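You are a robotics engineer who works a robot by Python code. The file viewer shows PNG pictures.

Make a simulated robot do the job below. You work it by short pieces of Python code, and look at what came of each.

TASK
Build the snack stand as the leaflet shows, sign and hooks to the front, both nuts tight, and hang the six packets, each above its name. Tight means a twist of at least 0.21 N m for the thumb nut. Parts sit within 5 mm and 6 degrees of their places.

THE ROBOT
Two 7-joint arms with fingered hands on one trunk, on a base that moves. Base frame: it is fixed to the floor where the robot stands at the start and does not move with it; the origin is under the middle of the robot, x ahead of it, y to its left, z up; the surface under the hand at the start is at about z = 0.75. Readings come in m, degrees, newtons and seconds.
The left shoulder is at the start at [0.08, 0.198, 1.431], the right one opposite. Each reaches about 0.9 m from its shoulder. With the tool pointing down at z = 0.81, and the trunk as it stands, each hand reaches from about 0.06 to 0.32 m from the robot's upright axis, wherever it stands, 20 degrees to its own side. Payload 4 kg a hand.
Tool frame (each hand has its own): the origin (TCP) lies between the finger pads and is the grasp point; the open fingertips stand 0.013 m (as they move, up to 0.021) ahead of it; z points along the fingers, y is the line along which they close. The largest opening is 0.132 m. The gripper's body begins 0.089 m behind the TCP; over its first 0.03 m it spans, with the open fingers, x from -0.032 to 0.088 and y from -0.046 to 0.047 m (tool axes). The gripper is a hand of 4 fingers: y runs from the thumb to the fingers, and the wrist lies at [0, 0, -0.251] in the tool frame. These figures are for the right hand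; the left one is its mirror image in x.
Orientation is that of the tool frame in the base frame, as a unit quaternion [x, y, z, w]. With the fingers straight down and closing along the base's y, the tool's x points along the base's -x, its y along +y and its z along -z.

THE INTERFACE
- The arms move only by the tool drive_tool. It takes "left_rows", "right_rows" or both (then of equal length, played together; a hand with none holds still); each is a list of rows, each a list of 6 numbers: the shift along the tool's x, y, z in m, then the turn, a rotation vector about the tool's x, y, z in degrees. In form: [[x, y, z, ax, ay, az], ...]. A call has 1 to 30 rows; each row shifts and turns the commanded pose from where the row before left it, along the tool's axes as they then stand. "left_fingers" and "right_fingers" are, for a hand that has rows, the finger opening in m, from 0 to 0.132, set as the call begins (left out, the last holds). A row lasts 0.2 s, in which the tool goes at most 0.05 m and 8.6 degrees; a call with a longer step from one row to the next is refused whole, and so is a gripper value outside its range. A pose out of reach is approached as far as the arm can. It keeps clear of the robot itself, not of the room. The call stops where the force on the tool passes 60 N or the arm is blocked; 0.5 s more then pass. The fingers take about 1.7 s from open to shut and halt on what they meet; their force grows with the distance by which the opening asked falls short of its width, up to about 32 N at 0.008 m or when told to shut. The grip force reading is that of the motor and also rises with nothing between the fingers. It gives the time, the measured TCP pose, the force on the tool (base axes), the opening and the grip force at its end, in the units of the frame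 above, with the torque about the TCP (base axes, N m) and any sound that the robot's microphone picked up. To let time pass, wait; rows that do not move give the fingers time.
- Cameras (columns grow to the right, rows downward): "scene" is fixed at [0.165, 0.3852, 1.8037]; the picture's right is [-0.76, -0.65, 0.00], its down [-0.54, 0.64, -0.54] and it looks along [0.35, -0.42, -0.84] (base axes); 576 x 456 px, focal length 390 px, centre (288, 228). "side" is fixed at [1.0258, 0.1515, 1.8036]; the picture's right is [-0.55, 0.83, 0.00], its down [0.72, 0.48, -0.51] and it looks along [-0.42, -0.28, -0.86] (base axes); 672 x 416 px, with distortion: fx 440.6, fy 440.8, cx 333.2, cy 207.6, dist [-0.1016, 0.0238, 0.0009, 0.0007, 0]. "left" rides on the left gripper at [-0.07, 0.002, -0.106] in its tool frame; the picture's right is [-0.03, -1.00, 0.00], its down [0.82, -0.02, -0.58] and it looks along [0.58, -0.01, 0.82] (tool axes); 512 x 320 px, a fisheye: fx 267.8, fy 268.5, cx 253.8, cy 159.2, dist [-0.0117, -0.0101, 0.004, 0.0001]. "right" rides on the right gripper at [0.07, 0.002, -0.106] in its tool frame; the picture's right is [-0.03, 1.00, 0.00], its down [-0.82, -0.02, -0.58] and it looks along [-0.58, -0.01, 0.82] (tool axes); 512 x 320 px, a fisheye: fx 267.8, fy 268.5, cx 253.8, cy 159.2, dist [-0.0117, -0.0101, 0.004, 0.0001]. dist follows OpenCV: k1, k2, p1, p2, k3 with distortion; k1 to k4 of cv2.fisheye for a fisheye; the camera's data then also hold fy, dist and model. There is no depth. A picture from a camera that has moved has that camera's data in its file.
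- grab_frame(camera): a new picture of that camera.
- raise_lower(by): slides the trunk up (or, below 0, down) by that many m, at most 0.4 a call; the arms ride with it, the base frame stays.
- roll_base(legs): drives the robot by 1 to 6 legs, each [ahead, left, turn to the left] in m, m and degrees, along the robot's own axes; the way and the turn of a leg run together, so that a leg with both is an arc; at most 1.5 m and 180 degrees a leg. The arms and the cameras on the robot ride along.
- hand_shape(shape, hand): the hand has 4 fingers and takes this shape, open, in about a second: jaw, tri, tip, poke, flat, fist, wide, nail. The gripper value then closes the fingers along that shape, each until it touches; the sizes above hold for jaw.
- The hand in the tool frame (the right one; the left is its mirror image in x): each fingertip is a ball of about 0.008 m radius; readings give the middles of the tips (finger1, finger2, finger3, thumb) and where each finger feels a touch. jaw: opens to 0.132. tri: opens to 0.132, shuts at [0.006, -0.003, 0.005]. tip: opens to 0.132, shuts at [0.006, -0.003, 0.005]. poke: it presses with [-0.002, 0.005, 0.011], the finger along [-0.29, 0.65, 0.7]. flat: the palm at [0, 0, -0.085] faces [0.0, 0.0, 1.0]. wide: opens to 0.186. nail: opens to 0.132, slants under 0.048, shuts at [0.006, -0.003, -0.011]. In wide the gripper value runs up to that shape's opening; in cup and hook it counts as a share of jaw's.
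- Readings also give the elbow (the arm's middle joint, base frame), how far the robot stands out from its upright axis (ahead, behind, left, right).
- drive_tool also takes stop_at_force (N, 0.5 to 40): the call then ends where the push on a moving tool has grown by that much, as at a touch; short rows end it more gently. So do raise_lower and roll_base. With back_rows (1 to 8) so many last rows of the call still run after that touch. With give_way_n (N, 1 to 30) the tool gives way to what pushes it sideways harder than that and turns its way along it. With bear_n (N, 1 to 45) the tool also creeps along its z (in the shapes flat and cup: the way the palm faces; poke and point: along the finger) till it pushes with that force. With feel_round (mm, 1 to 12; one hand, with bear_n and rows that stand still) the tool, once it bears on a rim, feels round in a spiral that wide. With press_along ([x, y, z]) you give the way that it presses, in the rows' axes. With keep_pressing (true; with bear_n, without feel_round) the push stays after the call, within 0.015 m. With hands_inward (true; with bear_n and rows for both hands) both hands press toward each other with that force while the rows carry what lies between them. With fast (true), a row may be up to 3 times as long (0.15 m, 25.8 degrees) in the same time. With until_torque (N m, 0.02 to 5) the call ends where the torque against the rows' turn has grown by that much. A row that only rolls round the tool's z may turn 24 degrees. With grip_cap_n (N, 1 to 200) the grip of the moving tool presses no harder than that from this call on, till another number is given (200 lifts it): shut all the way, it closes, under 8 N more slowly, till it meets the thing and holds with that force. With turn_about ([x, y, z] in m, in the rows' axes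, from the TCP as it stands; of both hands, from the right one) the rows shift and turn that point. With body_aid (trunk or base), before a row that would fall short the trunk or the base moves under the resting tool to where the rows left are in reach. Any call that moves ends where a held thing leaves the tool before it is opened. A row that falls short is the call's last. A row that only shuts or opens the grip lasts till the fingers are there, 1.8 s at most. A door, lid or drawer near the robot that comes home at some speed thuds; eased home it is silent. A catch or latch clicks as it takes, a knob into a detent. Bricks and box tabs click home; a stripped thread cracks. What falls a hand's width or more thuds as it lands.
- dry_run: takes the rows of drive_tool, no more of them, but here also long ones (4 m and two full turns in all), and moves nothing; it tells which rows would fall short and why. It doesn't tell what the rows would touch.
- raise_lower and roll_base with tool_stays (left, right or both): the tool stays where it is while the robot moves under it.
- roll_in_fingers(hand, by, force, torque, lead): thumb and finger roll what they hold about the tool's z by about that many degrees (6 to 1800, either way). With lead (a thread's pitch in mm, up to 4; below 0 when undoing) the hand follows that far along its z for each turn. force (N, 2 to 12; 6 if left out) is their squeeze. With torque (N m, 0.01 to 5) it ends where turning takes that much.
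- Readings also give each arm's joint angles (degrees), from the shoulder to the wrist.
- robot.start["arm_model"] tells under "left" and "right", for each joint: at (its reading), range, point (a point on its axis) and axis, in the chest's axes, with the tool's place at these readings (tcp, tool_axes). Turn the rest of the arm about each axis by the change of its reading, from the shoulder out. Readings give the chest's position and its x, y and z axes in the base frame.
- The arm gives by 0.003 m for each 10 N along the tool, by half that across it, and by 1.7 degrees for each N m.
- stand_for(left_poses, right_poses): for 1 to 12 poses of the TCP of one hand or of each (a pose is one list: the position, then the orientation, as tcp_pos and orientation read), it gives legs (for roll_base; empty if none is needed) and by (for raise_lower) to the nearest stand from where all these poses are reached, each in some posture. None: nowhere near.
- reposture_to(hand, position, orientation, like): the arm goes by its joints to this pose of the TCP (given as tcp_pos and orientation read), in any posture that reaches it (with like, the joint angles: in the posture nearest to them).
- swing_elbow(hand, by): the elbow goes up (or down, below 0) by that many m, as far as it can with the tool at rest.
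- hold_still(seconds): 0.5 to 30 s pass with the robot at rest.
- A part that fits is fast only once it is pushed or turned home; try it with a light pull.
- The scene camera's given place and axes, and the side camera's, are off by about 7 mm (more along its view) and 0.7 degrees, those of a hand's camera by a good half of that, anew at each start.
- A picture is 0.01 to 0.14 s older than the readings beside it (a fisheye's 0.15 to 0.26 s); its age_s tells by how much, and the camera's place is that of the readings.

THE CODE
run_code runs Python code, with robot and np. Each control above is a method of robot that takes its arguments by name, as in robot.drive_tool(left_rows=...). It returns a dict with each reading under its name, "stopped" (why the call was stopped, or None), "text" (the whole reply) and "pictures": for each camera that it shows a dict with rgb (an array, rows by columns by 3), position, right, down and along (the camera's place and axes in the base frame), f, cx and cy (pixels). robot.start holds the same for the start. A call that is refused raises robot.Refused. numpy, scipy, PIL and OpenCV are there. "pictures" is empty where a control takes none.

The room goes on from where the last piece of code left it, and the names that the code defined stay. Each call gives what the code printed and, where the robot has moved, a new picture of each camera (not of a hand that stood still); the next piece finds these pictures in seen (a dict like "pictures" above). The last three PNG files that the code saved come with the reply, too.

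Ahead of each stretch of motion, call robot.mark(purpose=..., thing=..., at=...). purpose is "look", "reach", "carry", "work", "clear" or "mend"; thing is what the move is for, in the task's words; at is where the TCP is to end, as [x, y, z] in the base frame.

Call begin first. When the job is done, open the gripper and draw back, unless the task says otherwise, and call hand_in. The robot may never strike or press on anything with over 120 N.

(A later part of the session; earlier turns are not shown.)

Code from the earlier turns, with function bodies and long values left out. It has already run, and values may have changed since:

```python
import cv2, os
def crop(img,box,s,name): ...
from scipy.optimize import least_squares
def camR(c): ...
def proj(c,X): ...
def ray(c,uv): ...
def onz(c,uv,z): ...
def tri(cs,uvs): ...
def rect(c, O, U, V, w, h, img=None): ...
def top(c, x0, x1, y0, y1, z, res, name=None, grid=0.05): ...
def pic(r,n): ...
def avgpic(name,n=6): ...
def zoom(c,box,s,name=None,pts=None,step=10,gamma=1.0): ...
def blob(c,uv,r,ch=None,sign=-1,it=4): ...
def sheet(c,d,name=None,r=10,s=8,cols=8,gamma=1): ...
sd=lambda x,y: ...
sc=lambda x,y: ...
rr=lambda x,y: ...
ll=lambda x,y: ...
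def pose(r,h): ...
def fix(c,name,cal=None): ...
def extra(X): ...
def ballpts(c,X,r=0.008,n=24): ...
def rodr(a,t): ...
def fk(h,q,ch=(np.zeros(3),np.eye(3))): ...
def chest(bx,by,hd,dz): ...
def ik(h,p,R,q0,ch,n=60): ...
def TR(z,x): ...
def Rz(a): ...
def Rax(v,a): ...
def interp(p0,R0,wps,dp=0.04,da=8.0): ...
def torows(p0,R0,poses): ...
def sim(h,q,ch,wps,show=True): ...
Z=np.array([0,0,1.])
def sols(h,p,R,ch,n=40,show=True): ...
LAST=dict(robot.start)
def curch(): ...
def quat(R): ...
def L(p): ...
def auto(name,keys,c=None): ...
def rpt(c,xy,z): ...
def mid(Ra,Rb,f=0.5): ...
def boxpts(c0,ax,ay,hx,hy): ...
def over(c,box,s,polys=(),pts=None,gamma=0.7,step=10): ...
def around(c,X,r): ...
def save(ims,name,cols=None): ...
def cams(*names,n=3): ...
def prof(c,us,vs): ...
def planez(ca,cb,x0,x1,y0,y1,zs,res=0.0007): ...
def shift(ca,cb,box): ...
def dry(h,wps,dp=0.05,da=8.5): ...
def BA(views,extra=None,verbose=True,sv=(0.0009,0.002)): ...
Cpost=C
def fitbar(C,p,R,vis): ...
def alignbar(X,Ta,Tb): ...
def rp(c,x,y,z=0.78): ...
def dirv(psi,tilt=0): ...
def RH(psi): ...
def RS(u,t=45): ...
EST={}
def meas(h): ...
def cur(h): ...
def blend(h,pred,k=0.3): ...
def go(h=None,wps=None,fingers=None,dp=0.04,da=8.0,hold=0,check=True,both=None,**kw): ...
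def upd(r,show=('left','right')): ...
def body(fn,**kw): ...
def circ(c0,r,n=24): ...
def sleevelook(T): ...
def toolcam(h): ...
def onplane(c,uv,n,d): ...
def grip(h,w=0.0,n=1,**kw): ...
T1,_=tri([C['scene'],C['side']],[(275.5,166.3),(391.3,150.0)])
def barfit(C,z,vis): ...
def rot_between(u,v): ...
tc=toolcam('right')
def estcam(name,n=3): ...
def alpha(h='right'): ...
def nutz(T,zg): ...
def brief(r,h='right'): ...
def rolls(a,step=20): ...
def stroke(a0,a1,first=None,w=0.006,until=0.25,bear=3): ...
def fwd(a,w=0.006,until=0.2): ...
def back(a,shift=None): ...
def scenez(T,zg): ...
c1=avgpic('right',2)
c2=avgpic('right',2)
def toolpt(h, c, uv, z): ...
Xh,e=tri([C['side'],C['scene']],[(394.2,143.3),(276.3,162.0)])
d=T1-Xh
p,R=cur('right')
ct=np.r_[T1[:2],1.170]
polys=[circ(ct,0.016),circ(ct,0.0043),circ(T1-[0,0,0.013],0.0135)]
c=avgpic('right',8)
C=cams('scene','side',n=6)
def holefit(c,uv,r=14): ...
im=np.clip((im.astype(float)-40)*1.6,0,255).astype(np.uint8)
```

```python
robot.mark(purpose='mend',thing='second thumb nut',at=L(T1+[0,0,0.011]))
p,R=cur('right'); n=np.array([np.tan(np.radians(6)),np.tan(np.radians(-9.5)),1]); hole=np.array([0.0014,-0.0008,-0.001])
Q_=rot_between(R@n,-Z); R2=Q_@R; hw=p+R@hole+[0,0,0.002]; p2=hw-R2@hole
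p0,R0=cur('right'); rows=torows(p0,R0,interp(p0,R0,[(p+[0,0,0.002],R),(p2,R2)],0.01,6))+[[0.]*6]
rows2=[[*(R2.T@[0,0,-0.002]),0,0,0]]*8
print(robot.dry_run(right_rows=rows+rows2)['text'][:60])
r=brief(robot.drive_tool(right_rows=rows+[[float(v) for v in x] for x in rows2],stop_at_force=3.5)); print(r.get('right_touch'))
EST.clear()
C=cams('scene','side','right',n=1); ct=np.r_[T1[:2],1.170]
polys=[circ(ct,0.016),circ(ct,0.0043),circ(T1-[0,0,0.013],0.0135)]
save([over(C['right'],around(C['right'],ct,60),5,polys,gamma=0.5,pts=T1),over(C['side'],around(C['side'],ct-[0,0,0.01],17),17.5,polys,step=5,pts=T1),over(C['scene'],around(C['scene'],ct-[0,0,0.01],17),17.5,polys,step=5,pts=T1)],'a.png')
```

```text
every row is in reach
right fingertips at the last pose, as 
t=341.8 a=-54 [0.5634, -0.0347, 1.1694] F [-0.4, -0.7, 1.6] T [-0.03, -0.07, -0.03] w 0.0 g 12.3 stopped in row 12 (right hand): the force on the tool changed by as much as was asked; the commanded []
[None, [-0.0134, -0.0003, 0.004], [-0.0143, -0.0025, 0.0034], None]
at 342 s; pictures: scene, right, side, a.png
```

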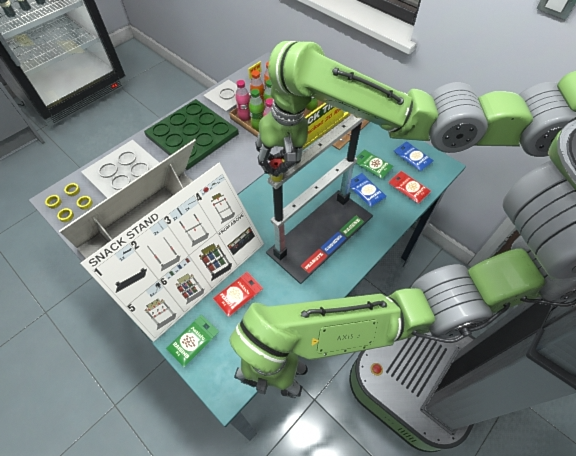

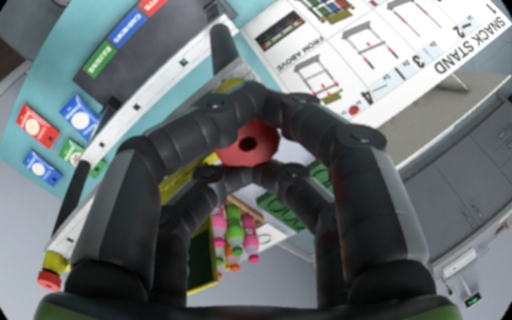

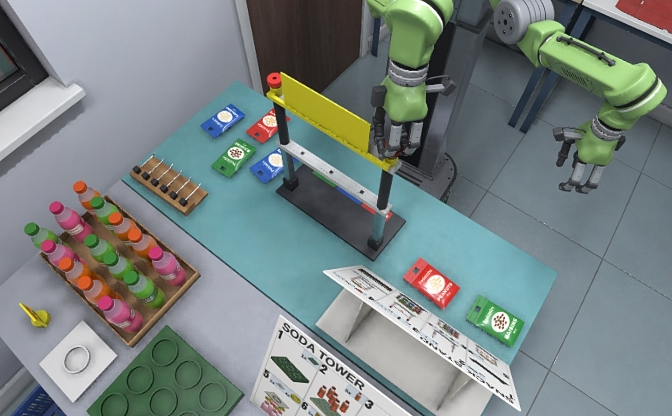

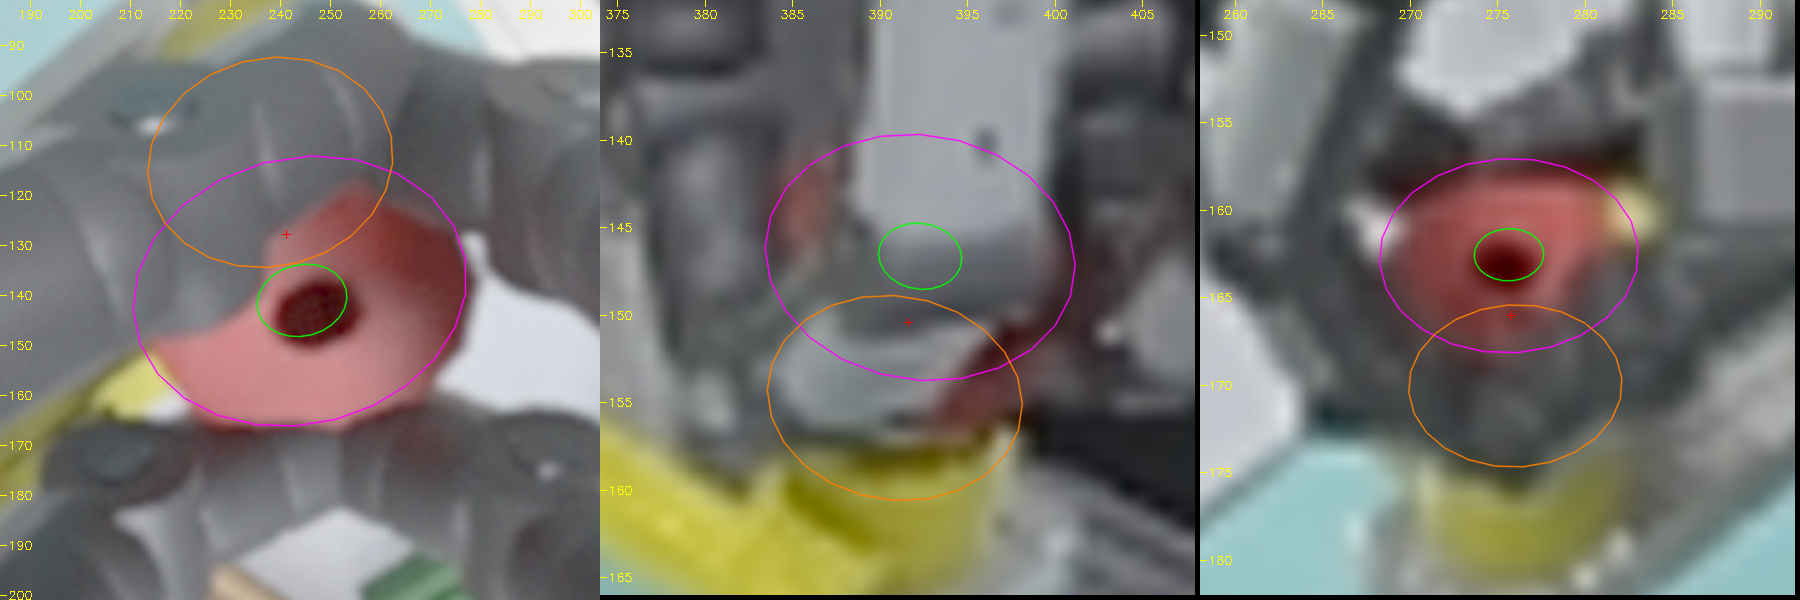

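```python
robot.mark(purpose='work',thing='second thumb nut',at=L(T1+[0,0,0.006]))
p,R=cur('right'); hw=p+R@np.array([0.001,-0.0005,-0.001])
W=[]
for a in (9,18,27,36,45):
    R2=Rz(-a)@R; W.append((hw-[0,0,0.0004]+Rz(-a)@(p-hw),R2))
r=go('right',W,da=8.6,until_torque=0.2,check=False)
r=grip('right',0.027,grip_cap_n=200)
C=cams('scene','side','right',n=2); ct=np.r_[T1[:2],1.170]
polys=[circ(ct,0.016),circ(ct,0.0043),circ(T1-[0,0,0.013],0.0135)]
save([over(C['right'],around(C['right'],ct,60),5,polys,gamma=0.5,pts=T1),over(C['side'],around(C['side'],ct-[0,0,0.01],17),17.5,polys,step=5,pts=T1),over(C['scene'],around(C['scene'],ct-[0,0,0.01],17),17.5,polys,step=5,pts=T1)],'a.png')
print(alpha(),scenez(T1,1.17))
```

```text
t=344.3 stopped=None base [0.0039, -0.2241, -0.0] chest z 1.4277
  right [0.5626, -0.0357, 1.1682] F [0.0, 0.1, 3.7] T [-0.07, -0.01, -0.01] w 0.0 g 12.7 q [-42.9, 49.8, 38.6, 20.8, 37.8, -133.0, 83.9]
  * right_touch [None, [-0.0141, -0.0002, 0.0032], [-0.0143, -0.0023, 0.0022], None]
  miss mm [-0.3 -0.2 -0.8] deg [-0.16 -0.07 -0.05]
t=345.6 stopped=None base [0.0041, -0.224, -0.0] chest z 1.4271
  right [0.5642, -0.0327, 1.1738] F [4.87, 1.7, 4.58] T [0.12, 0.09, -0.06] w 0.0304 g 6.8 q [-42.9, 50.2, 38.8, 20.7, 38.1, -133.1, 84.2]
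  * right_touch [None, None, [-0.0135, -0.0235, 0.0011], [0.0158, -0.0244, 0.0007]]
  tips [[0.0181, 0.0217, 0.0057], [-0.0179, 0.022, 0.005], [-0.0182, -0.0224, 0.0046], [0.0212, -0.0233, 0.0052]]
-9.230459863969806 (1.1693, 4.4)
at 346 s; pictures: scene, right, side, a.png
```

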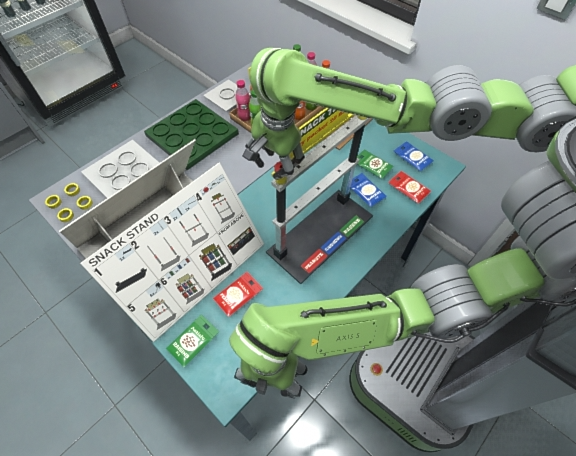

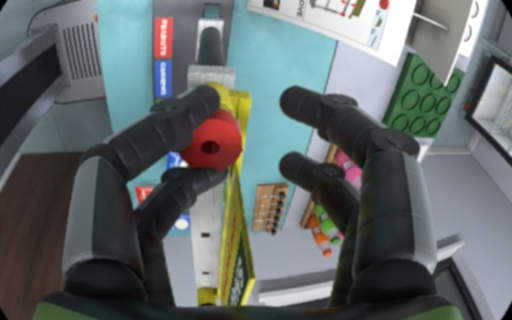

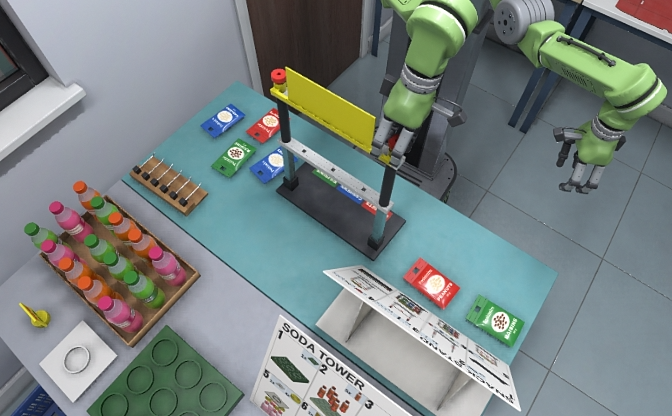

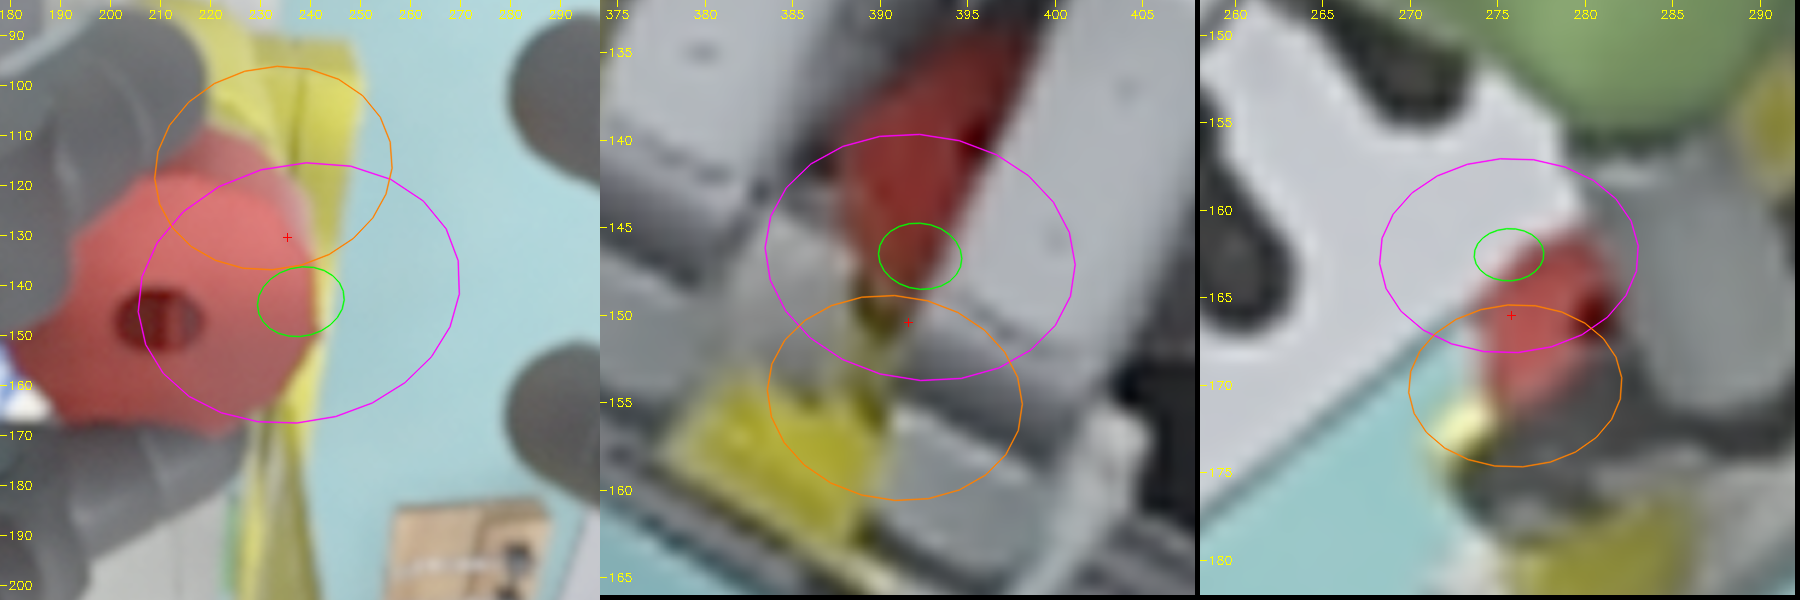

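```python
robot.mark(purpose='mend',thing='second thumb nut',at=L(T1+[0.02,0,0.011]))
Xh,e=tri([C['side'],C['scene']],[(395.6,140.2),(280.6,166.0)]); print(Xh-np.r_[T1[:2],1.169],e)
EST.clear(); p,R=cur('right'); d=np.r_[T1[:2],1.169]-Xh
print(R.T@(Xh-p))
# the arm is pulled forward and up by about 5 N each way; take that give off the move
d=d+np.array([0.001,0.0005,0.002]); print(d)
r=go('right',[(p+d,R,0.002)],hold=3,check=False); print(r.get('right_touch'))
C=cams('scene','side','right',n=2)
print('base',shift(Cpost['side'],C['side'],(368,252,384,266)),shift(Cpost['side'],C['side'],(272,186,286,198)),shift(Cpost['side'],C['side'],(397,214,410,228)))
print('right nut',blob(C['side'],(275,77.5),3.2,0),blob(C['scene'],(361,101.5),2.8,0))
save([over(C['right'],around(C['right'],ct,60),5,polys,gamma=0.5,pts=T1),over(C['side'],around(C['side'],ct-[0,0,0.01],17),17.5,polys,step=5,pts=T1),over(C['scene'],around(C['scene'],ct-[0,0,0.01],17),17.5,polys,step=5,pts=T1)],'a.png')
```

```text
[-0.01499552 -0.00066883  0.00149904] [array([0.5, 0.6]), array([ 0.5, -0.5])]
[-0.00215424 -0.02018568  0.00013255]
[0.01599552 0.00116883 0.00050096]
t=348.1 stopped=None base [0.004, -0.2241, -0.0] chest z 1.4266
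  right [0.5778, -0.034, 1.1721] F [0.13, -0.39, 3.47] T [0.03, 0.05, -0.01] w 0.0267 g 0.5 q [-42.0, 55.6, 32.3, 19.6, 36.1, -129.7, 81.1]
  * right_touch [None, None, [-0.0132, -0.0205, 0.0003], [0.016, -0.023, -0.001]]
  miss mm [-2.4 -2.5 -2.2] deg [-0.27  0.25  0.21]
[None, None, [-0.0132, -0.0205, 0.0003], [0.016, -0.023, -0.001]]
base (np.float64(0.1), np.float64(0.2)) (np.float64(-0.4), np.float64(0.1)) (np.float64(0.1), np.float64(-0.1))
right nut [274.22465399  77.58866148] [360.69378076 101.77668473]
at 348 s; pictures: scene, right, side, a.png
```

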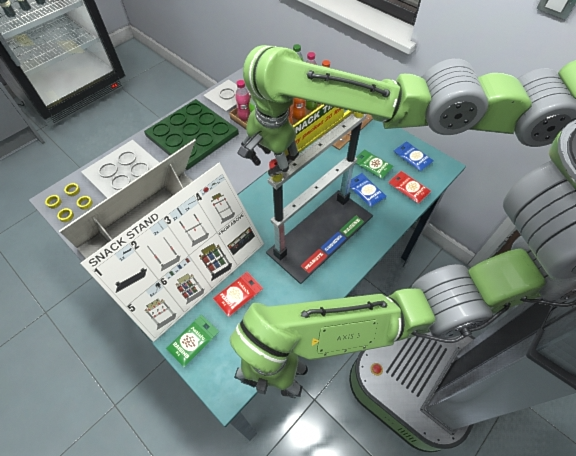

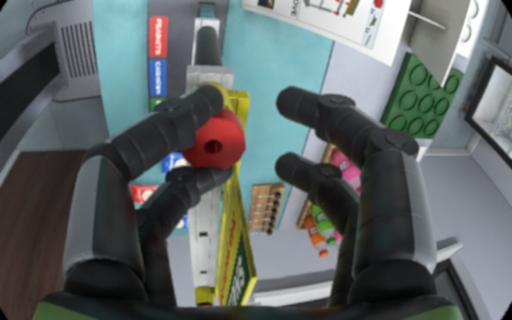

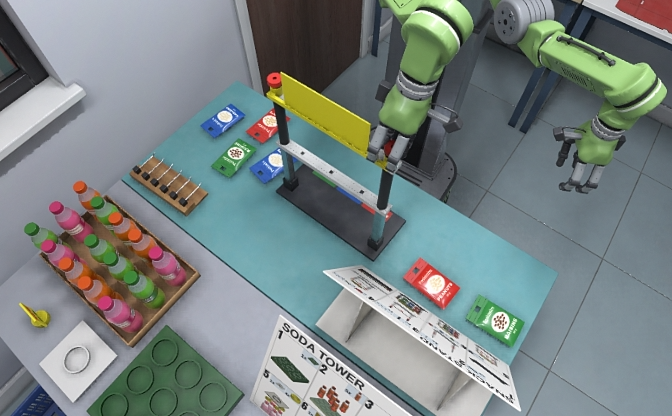

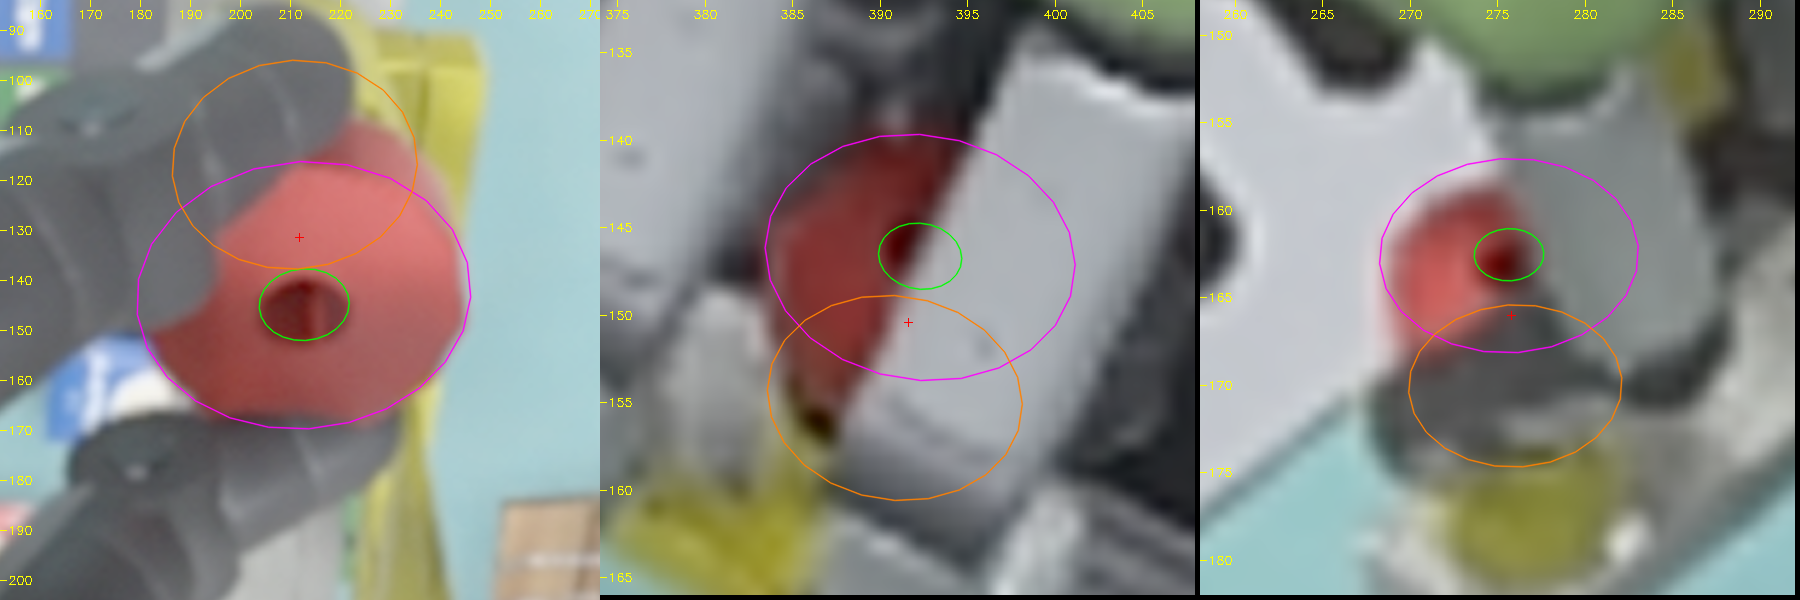

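```python
p,R=cur('right'); out=-R[:,1].copy(); out[2]=0; out/=np.linalg.norm(out)
def step(d):
    p,R=cur('right'); r=robot.drive_tool(right_rows=[[*map(float,R.T@d),0,0,0],[0.]*6,[0.]*6]); EST['right']=(p+d,R)
    for k,v in r.items():
        if k!='pictures': LAST[k]=v
    c=cams('side',n=1)['side']; u=blob(c,(274.5,77.5),3.2,0)
    print(r['right_tcp_pos'],r.get('right_mean force'),r.get('right_touch'),'right nut',np.round(u,1),r['stopped']); return r,u
for i in range(4):
    r,u=step(out*0.0012-Z*0.0019)
    if not r.get('right_touch') or r['right_mean force'][0]>5 or u[0]>275.6: break
```

```text
[0.5772, -0.0334, 1.1712] [0.25, -0.6, 6.85] [None, None, [-0.0138, -0.0215, 0.0004], [0.0165, -0.0215, -0.0007]] right nut [274.4  77.5] None
[0.5731, -0.0337, 1.1706] [0.54, -1.5, 8.81] [None, None, [-0.0131, -0.0198, 0.0004], [0.0167, -0.0221, -0.0016]] right nut [274.6  77.4] None
[0.5729, -0.0338, 1.1695] [0.22, -0.77, 11.3] [None, None, [-0.014, -0.0196, -0.0004], [0.0167, -0.0207, -0.0016]] right nut [274.7  77.4] None
[0.5727, -0.0337, 1.169] [0.36, -1.4, 13.65] [None, None, [-0.0143, -0.019, 0.0], [0.016, -0.021, -0.0023]] right nut [274.6  77.4] None
at 351 s; pictures: scene, right, side
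```

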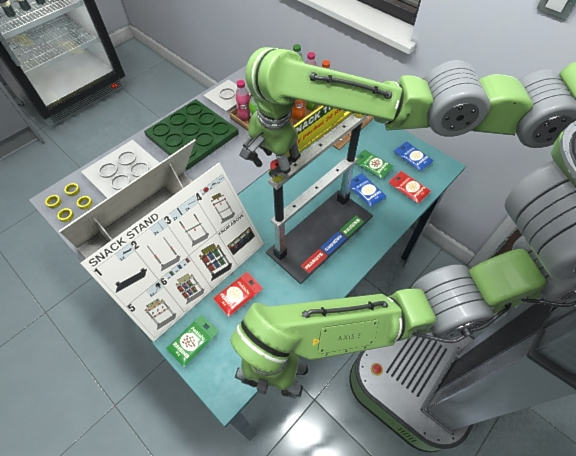

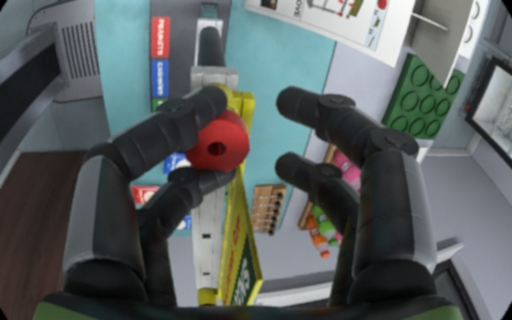

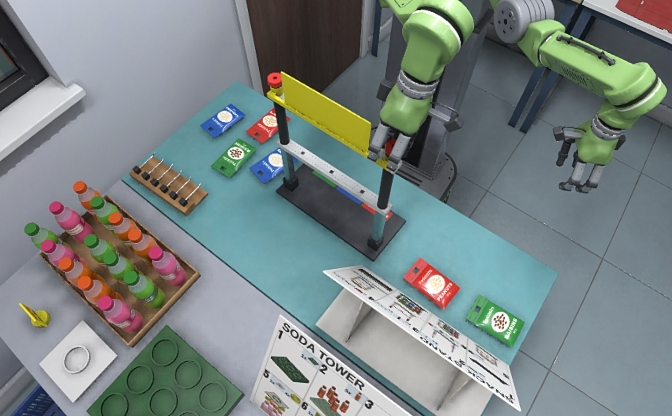

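```python
for i in range(8):
    r,u=step(out*0.0018)
    if not r.get('right_touch') or r['right_mean force'][0]>8 or u[0]>275.8: break
print(LAST['right_fingertips'])
```

```text
[0.5713, -0.0339, 1.1685] [0.75, -1.87, 13.26] [None, None, [-0.014, -0.019, 0.0004], [0.0161, -0.0201, -0.0026]] right nut [275.   77.1] None
[0.5702, -0.0342, 1.1696] [1.97, -0.68, 12.23] [None, None, [-0.0147, -0.018, -0.0018], [0.0166, -0.02, -0.0019]] right nut [275.2  76.8] None
[0.5695, -0.0341, 1.1689] [3.0, -0.16, 11.55] [None, None, [-0.0133, -0.019, -0.0016], [0.0165, -0.0188, -0.0012]] right nut [275.3  76.7] None
[0.5677, -0.0341, 1.1685] [3.85, 0.16, 11.07] [None, None, [-0.0149, -0.0164, -0.0008], [0.0156, -0.0188, -0.0018]] right nut [275.5  76.6] None
[0.5649, -0.0336, 1.1677] [5.34, 0.2, 11.09] [None, None, [-0.0143, -0.0167, -0.0012], [0.0156, -0.0186, -0.0006]] right nut [275.7  76.5] None
[0.5653, -0.0338, 1.1694] [6.51, 0.6, 10.49] [None, None, [-0.0137, -0.0165, -0.0012], [0.0164, -0.0181, -0.0011]] right nut [275.8  76.4] None
[[0.0174, 0.0196, 0.005], [-0.0188, 0.0205, 0.0042], [-0.0175, -0.0134, 0.0024], [0.0206, -0.0156, 0.0017]]
at 355 s; pictures: scene, right, side
```

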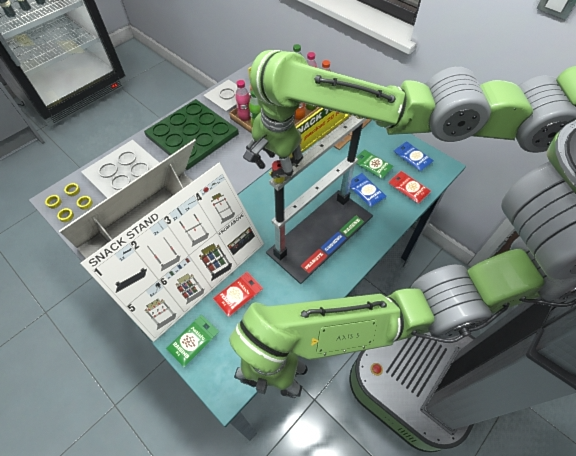

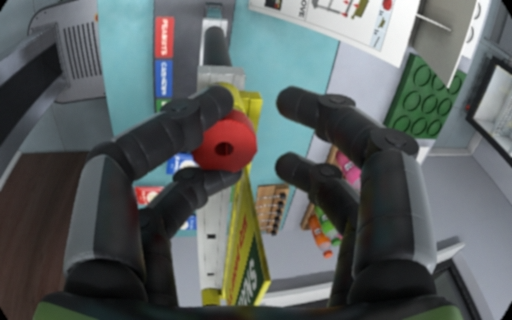

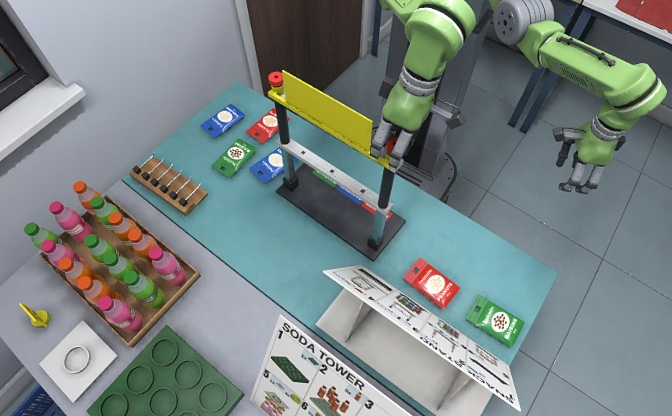

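```python
r,u=step(-out*0.0125+Z*0.004)
psiL=-45; RLh=TR(dirv(psiL),-Z); hl=np.r_[T1[:2],1.062]-0.0045*dirv(psiL)
robot.mark(purpose='mend',thing='left post of the stand',at=L(hl))
W=[([0.43,0.15,1.045],mid(cur('left')[1],RLh,0.75)),(hl-0.05*dirv(psiL),RLh,0.03)]
sim('left',LAST['left_joint angles'],curch(),W+[(hl,RLh)]); t=dry('left',W+[(hl,RLh)]); print(t)
if t.startswith('every'):
    go('left',W,hold=1)
    c=estcam('left'); save([over(c,(130,0,380,320),3,[circ(np.r_[T1[:2],1.108],0.012),circ(np.r_[T1[:2],0.96],0.012)])],'a.png'); print(LAST['right_ft_force'],LAST['right_tcp_pos'])
```

```text
[0.5747, -0.033, 1.17] [0.09, -1.34, 5.55] [None, None, [-0.0143, -0.0212, -0.0004], [0.016, -0.0226, -0.0011]] right nut [274.2  77.6] None
[0.43  0.15  1.045] [  61  -22   83   21  112 -131   30] err 0.000 elbow [0.13 0.06 1.22]
[0.521 0.003 1.062] [  38  -32   77   28  123 -100   13] err 0.000 elbow [0.12 0.01 1.19]
[ 0.556 -0.033  1.062] [ 29 -29  75  27 121 -90   9] err 0.000 elbow [0.13 0.01 1.19]
every row is in reach
left fingertips at the last pose, as now bent (base frame): [[0.58, -0.016, 1.08], [0.58, -0.016, 1.044], [0.537, -0.058, 1.044], [0.537, -0.058, 1.08]]
t=359.4 stopped=None base [0.004, -0.2241, -0.0] chest z 1.4249
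  left [0.5174, 0.002, 1.0605] F [-0.1, 0.7, -1.0] T [0.01, 0.01, 0.0] w 0.0453 g 0.0 q [38.2, -32.8, 76.3, 29.4, 123.0, -100.7, 13.9]
  miss mm [-3.6 -0.5 -1.5] deg [-0.01  0.18  0.36]
[0.3, -1.2, 6.8] [0.5747, -0.0328, 1.1701]
at 359 s; pictures: scene, right, left, side, a.png
```

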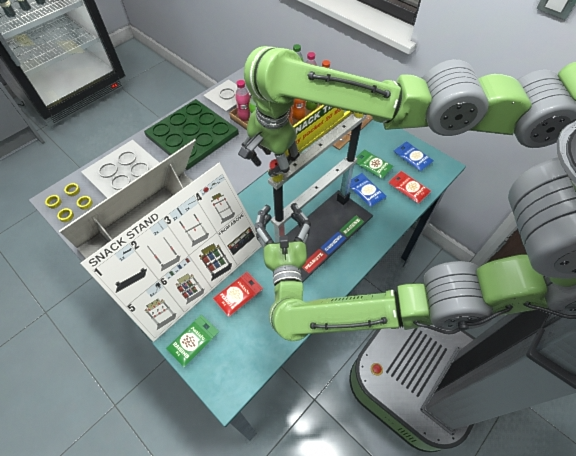

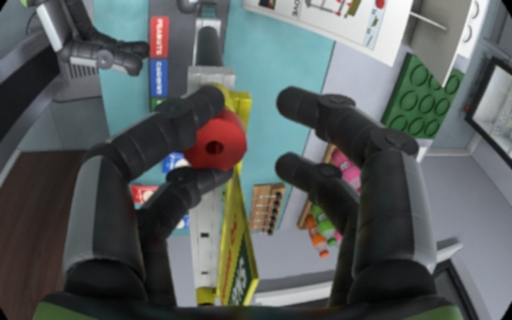

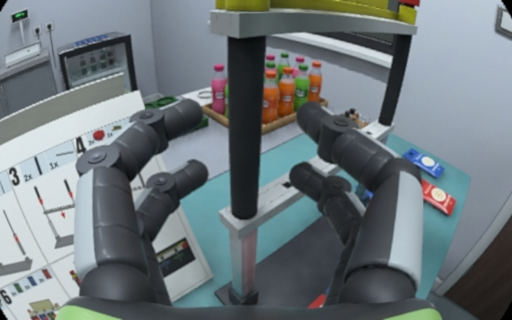

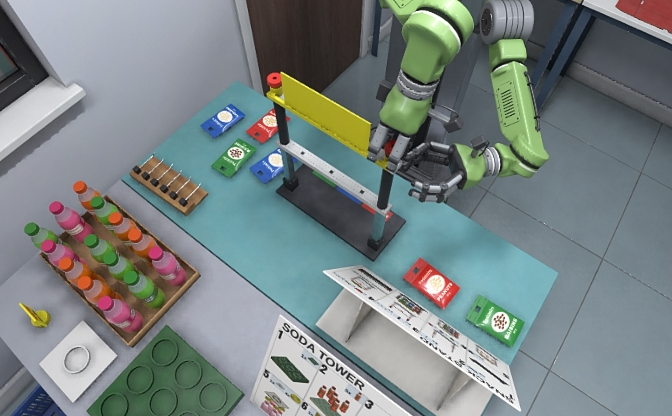

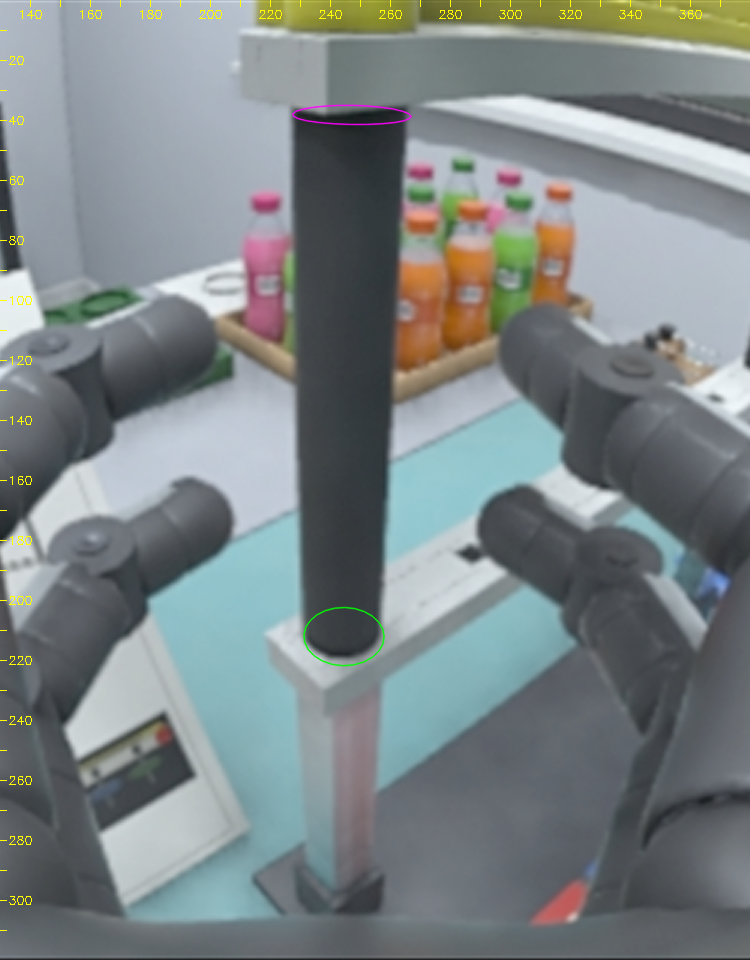

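```python
C=cams('scene','side','left','right')
save([zoom(C['scene'],around(C['scene'],[0.56,-0.036,1.12],70),4,gamma=0.7),zoom(C['side'],around(C['side'],[0.56,-0.036,1.12],70),4,gamma=0.7)],'a.png')
save([over(C['left'],(0,0,512,320),1.5,pts=[hl,np.array(T1)]),over(C['right'],(0,0,512,320),1.5,pts=[np.array(T1)])],'b.png')
print(meas('left'),meas('right'),LAST['right_fingertips'],LAST['left_fingertips'])
```

```text
(array([0.5174, 0.002 , 1.0605]), array([[-3.15420175e-03,  7.02661714e-01,  7.11517088e-01],
       [-2.34089188e-04,  7.11520089e-01, -7.02665716e-01],
       [-9.99994998e-01, -2.38290789e-03, -2.07979240e-03]])) (array([ 0.5747, -0.0328,  1.1701]), array([[-0.07897672,  0.98199142,  0.17162615],
       [ 0.99139329,  0.09540198, -0.08965384],
       [-0.10441278,  0.16306845, -0.98107423]])) [[0.0174, 0.0196, 0.005], [-0.0188, 0.0205, 0.0042], [-0.0186, -0.017, 0.0041], [0.0205, -0.0192, 0.004]] [[-0.0184, 0.0301, 0.0052], [0.0179, 0.0299, 0.0054], [0.018, -0.0295, 0.0053], [-0.0179, -0.0302, 0.0052]]
at 359 s; pictures: a.png, b.png
```

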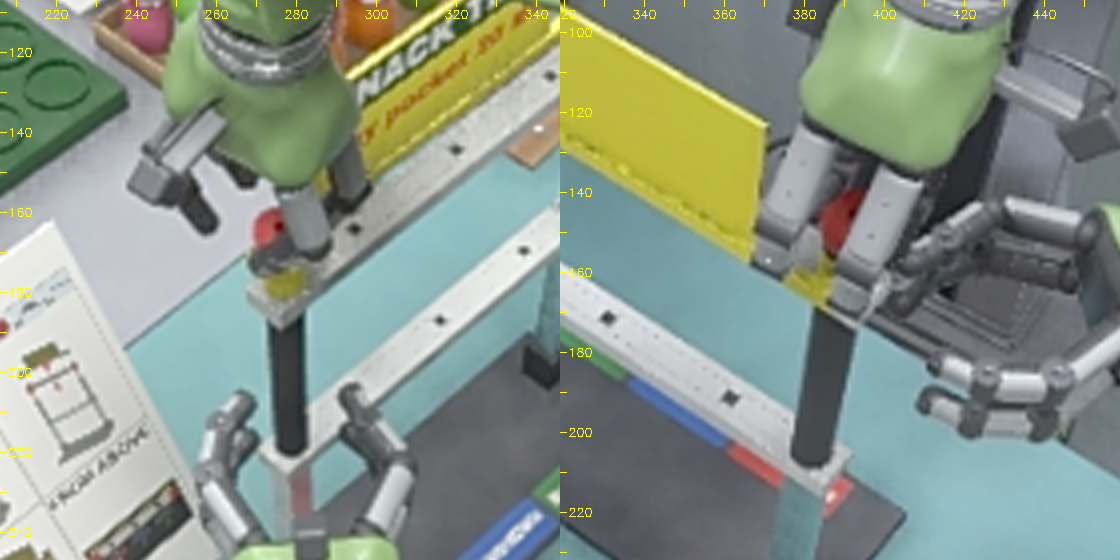

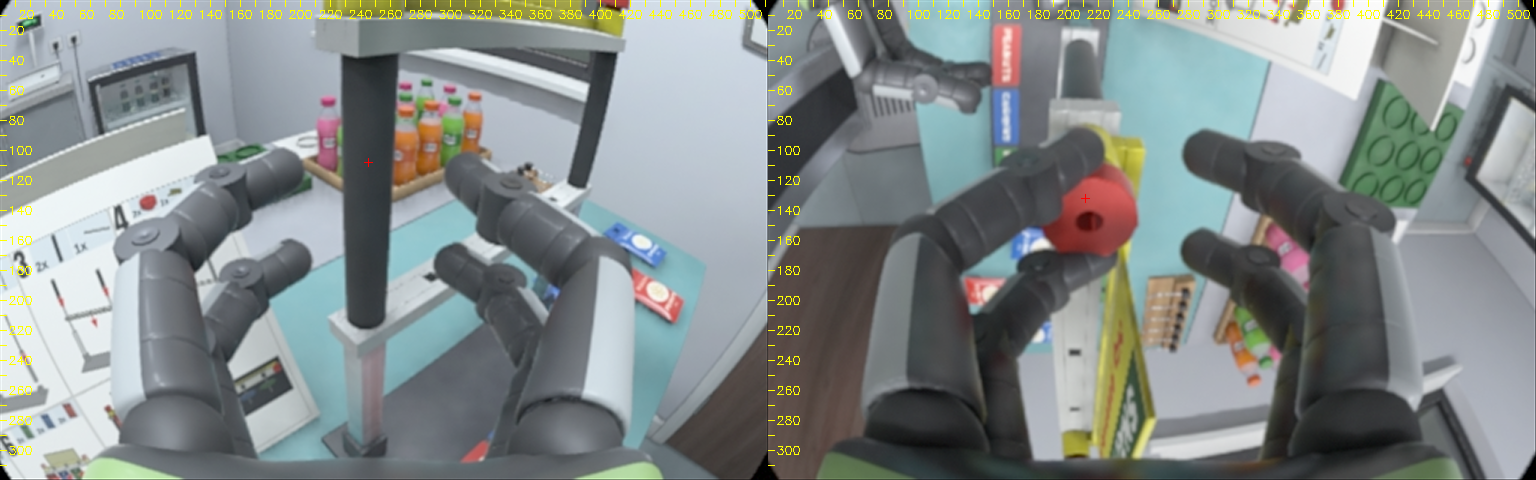

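```python
robot.mark(purpose='mend',thing='left sleeve (steady the post)',at=[float(v) for v in hl])
r=go('left',[(hl,RLh)],dp=0.012,stop_at_force=6)
C=cams('scene','side','left')
save([zoom(C['scene'],around(C['scene'],[0.56,-0.036,1.10],70),4,gamma=0.7),zoom(C['side'],around(C['side'],[0.56,-0.036,1.10],70),4,gamma=0.7)],'a.png')
save([over(C['left'],(0,0,512,320),2,pts=[hl,meas('left')[0]])],'b.png')
```

```text
t=362.1 stopped=None base [0.004, -0.2241, -0.0] chest z 1.4249
  left [0.5574, -0.0345, 1.0613] F [-0.1, -0.6, 0.7] T [-0.03, -0.01, -0.02] w 0.0453 g 0.1 q [29.5, -29.4, 72.4, 31.4, 120.6, -89.7, 10.3]
  miss mm [ 1.  -1.7 -0.7] deg [-0.04  0.11  0.03]
at 362 s; pictures: scene, left, side, a.png, b.png
```

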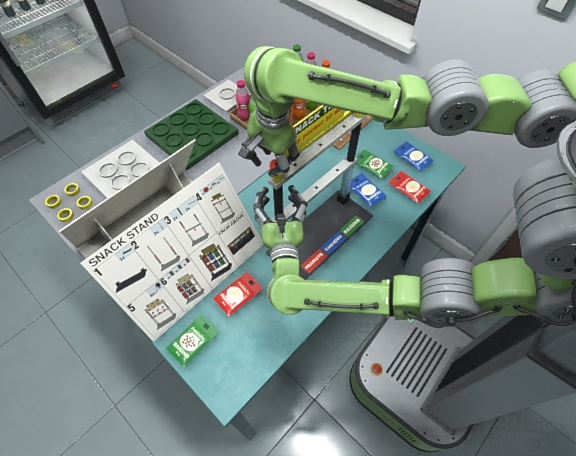

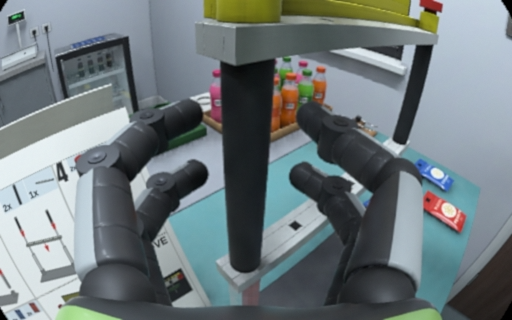

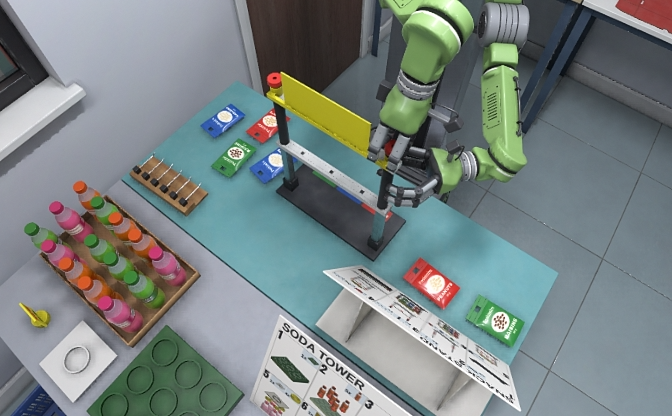

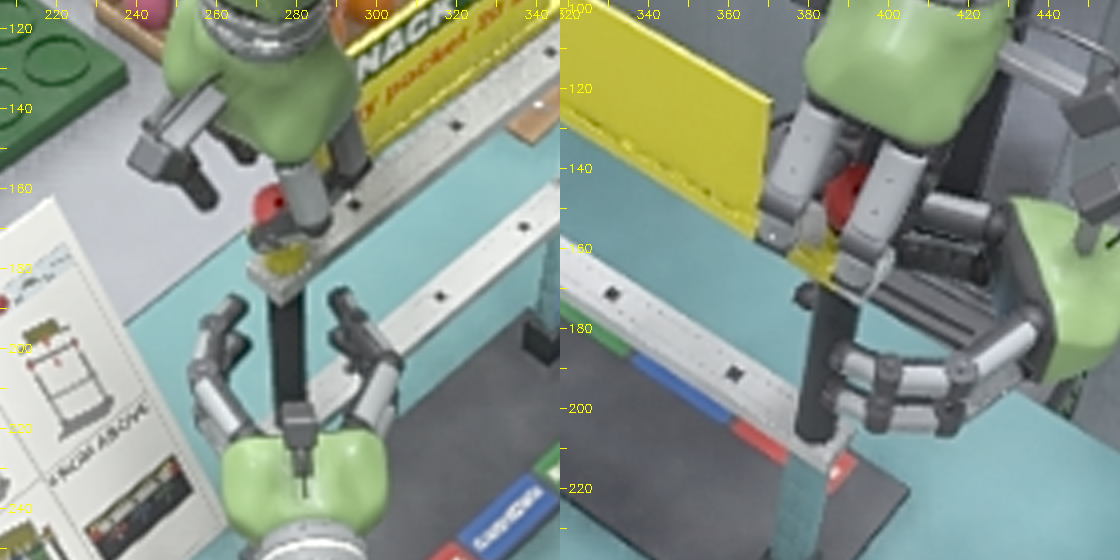

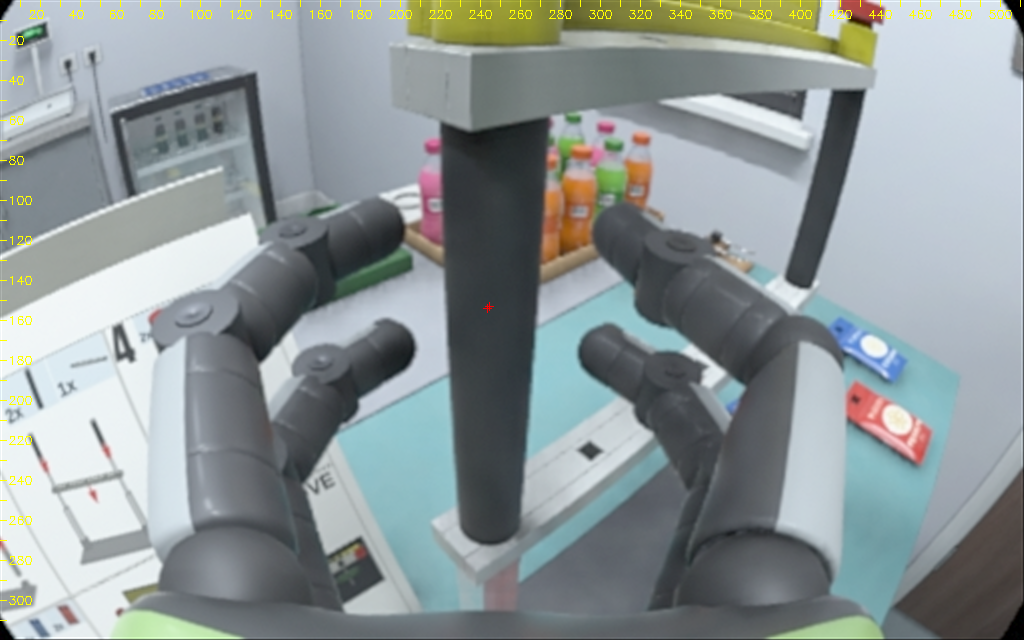

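```python
r=grip('left',0.0,n=2,grip_cap_n=200)
print(r.get('left_touch'))
C=cams('scene','side','left','right')
print(blob(C['side'],(274.5,77.5),3.2,0), r.get('right_mean force'), LAST['right_ft_force'])
save([over(C['left'],(100,0,400,320),2),over(C['right'],(100,0,400,320),2)],'b.png')
```

```text
t=364.5 stopped=None base [0.004, -0.2241, -0.0] chest z 1.4249
  left [0.5572, -0.0345, 1.0613] F [0.13, -0.29, 0.13] T [-0.07, -0.11, -0.05] w 0.0179 g 31.7 q [29.6, -29.4, 72.4, 31.4, 120.7, -89.7, 10.2]
  * left_touch [[-0.0184, 0.0141, 0.0039], [0.0178, 0.0142, 0.0046], [0.0179, -0.0089, 0.0045], [-0.0177, -0.0093, 0.0038]]
  tips [[-0.0182, 0.0179, 0.0042], [0.0181, 0.0174, 0.0034], [0.0181, -0.0126, 0.0039], [-0.0183, -0.0124, 0.0037]]
[[-0.0184, 0.0141, 0.0039], [0.0178, 0.0142, 0.0046], [0.0179, -0.0089, 0.0045], [-0.0177, -0.0093, 0.0038]]
[274.30632459  77.66811599] [0.14, -0.74, 6.38] [0.6, 0.3, 6.0]
at 364 s; pictures: scene, left, side, b.png
```

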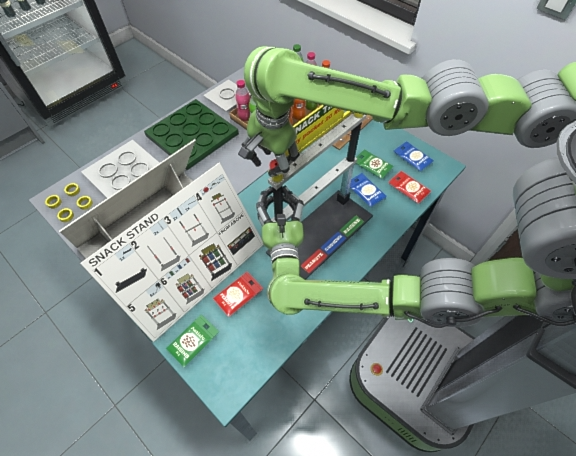

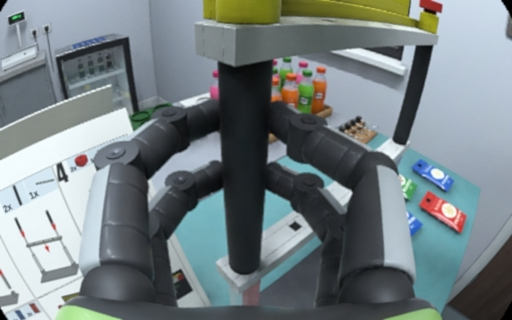

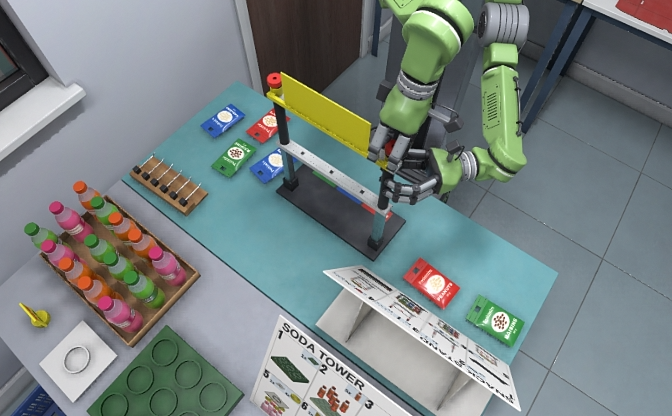

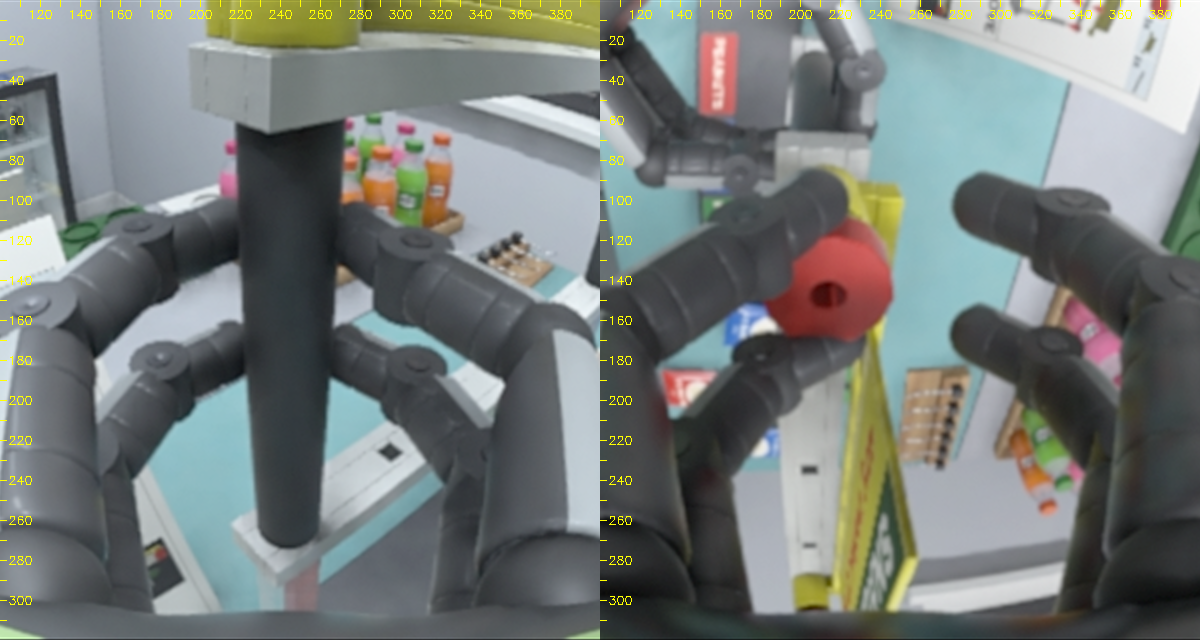

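```python
robot.mark(purpose='mend',thing='left nut (free the fingers)',at=[0.5596,-0.036,1.168])
for i in range(3):
    r,u=step(out*0.003)
    print('   left F',r.get('left_mean force',r['left_ft_force']),r['left_tcp_pos'],r['right_fingertips'])
    F=np.array(r.get('right_mean force',r['right_ft_force']))
    if np.linalg.norm(F[:2])>14 or np.linalg.norm(u-[274.3,77.6])>1.5: break
C=cams('left','right',n=1)
save([over(C['left'],(100,0,400,320),2),over(C['right'],(100,0,400,320),2)],'b.png')
```

```text
[0.5721, -0.0322, 1.1702] [2.55, -0.07, 5.95] [None, None, [-0.013, -0.0201, 0.0001], [0.0153, -0.0204, -0.001]] right nut [274.7  77.5] None
   left F [-2.53, -1.85, -0.3] [0.5544, -0.0339, 1.0617] [[0.0174, 0.0196, 0.005], [-0.0188, 0.0205, 0.0042], [-0.0186, -0.017, 0.0041], [0.0208, -0.0177, 0.0029]]
[0.5699, -0.0323, 1.1698] [3.67, 1.66, 5.85] [None, None, [-0.0144, -0.0187, 0.0002], [0.0158, -0.0203, -0.0003]] right nut [275.   77.2] None
   left F [-4.23, -2.67, 0.26] [0.5533, -0.0341, 1.0616] [[0.0174, 0.0196, 0.005], [-0.0188, 0.0205, 0.0042], [-0.018, -0.0149, 0.0042], [0.0211, -0.017, 0.0027]]
[0.5681, -0.0344, 1.1693] [6.58, 3.66, 4.9] [None, None, [-0.013, -0.0184, -0.0018], [0.0161, -0.0188, -0.0006]] right nut [275.  77.] None
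   left F [-6.86, -3.77, 1.19] [0.5529, -0.0343, 1.0616] [[0.0174, 0.0196, 0.005], [-0.0188, 0.0205, 0.0042], [-0.0186, -0.0135, 0.0028], [0.0213, -0.0158, 0.0032]]
at 367 s; pictures: scene, right, left, side, b.png
```

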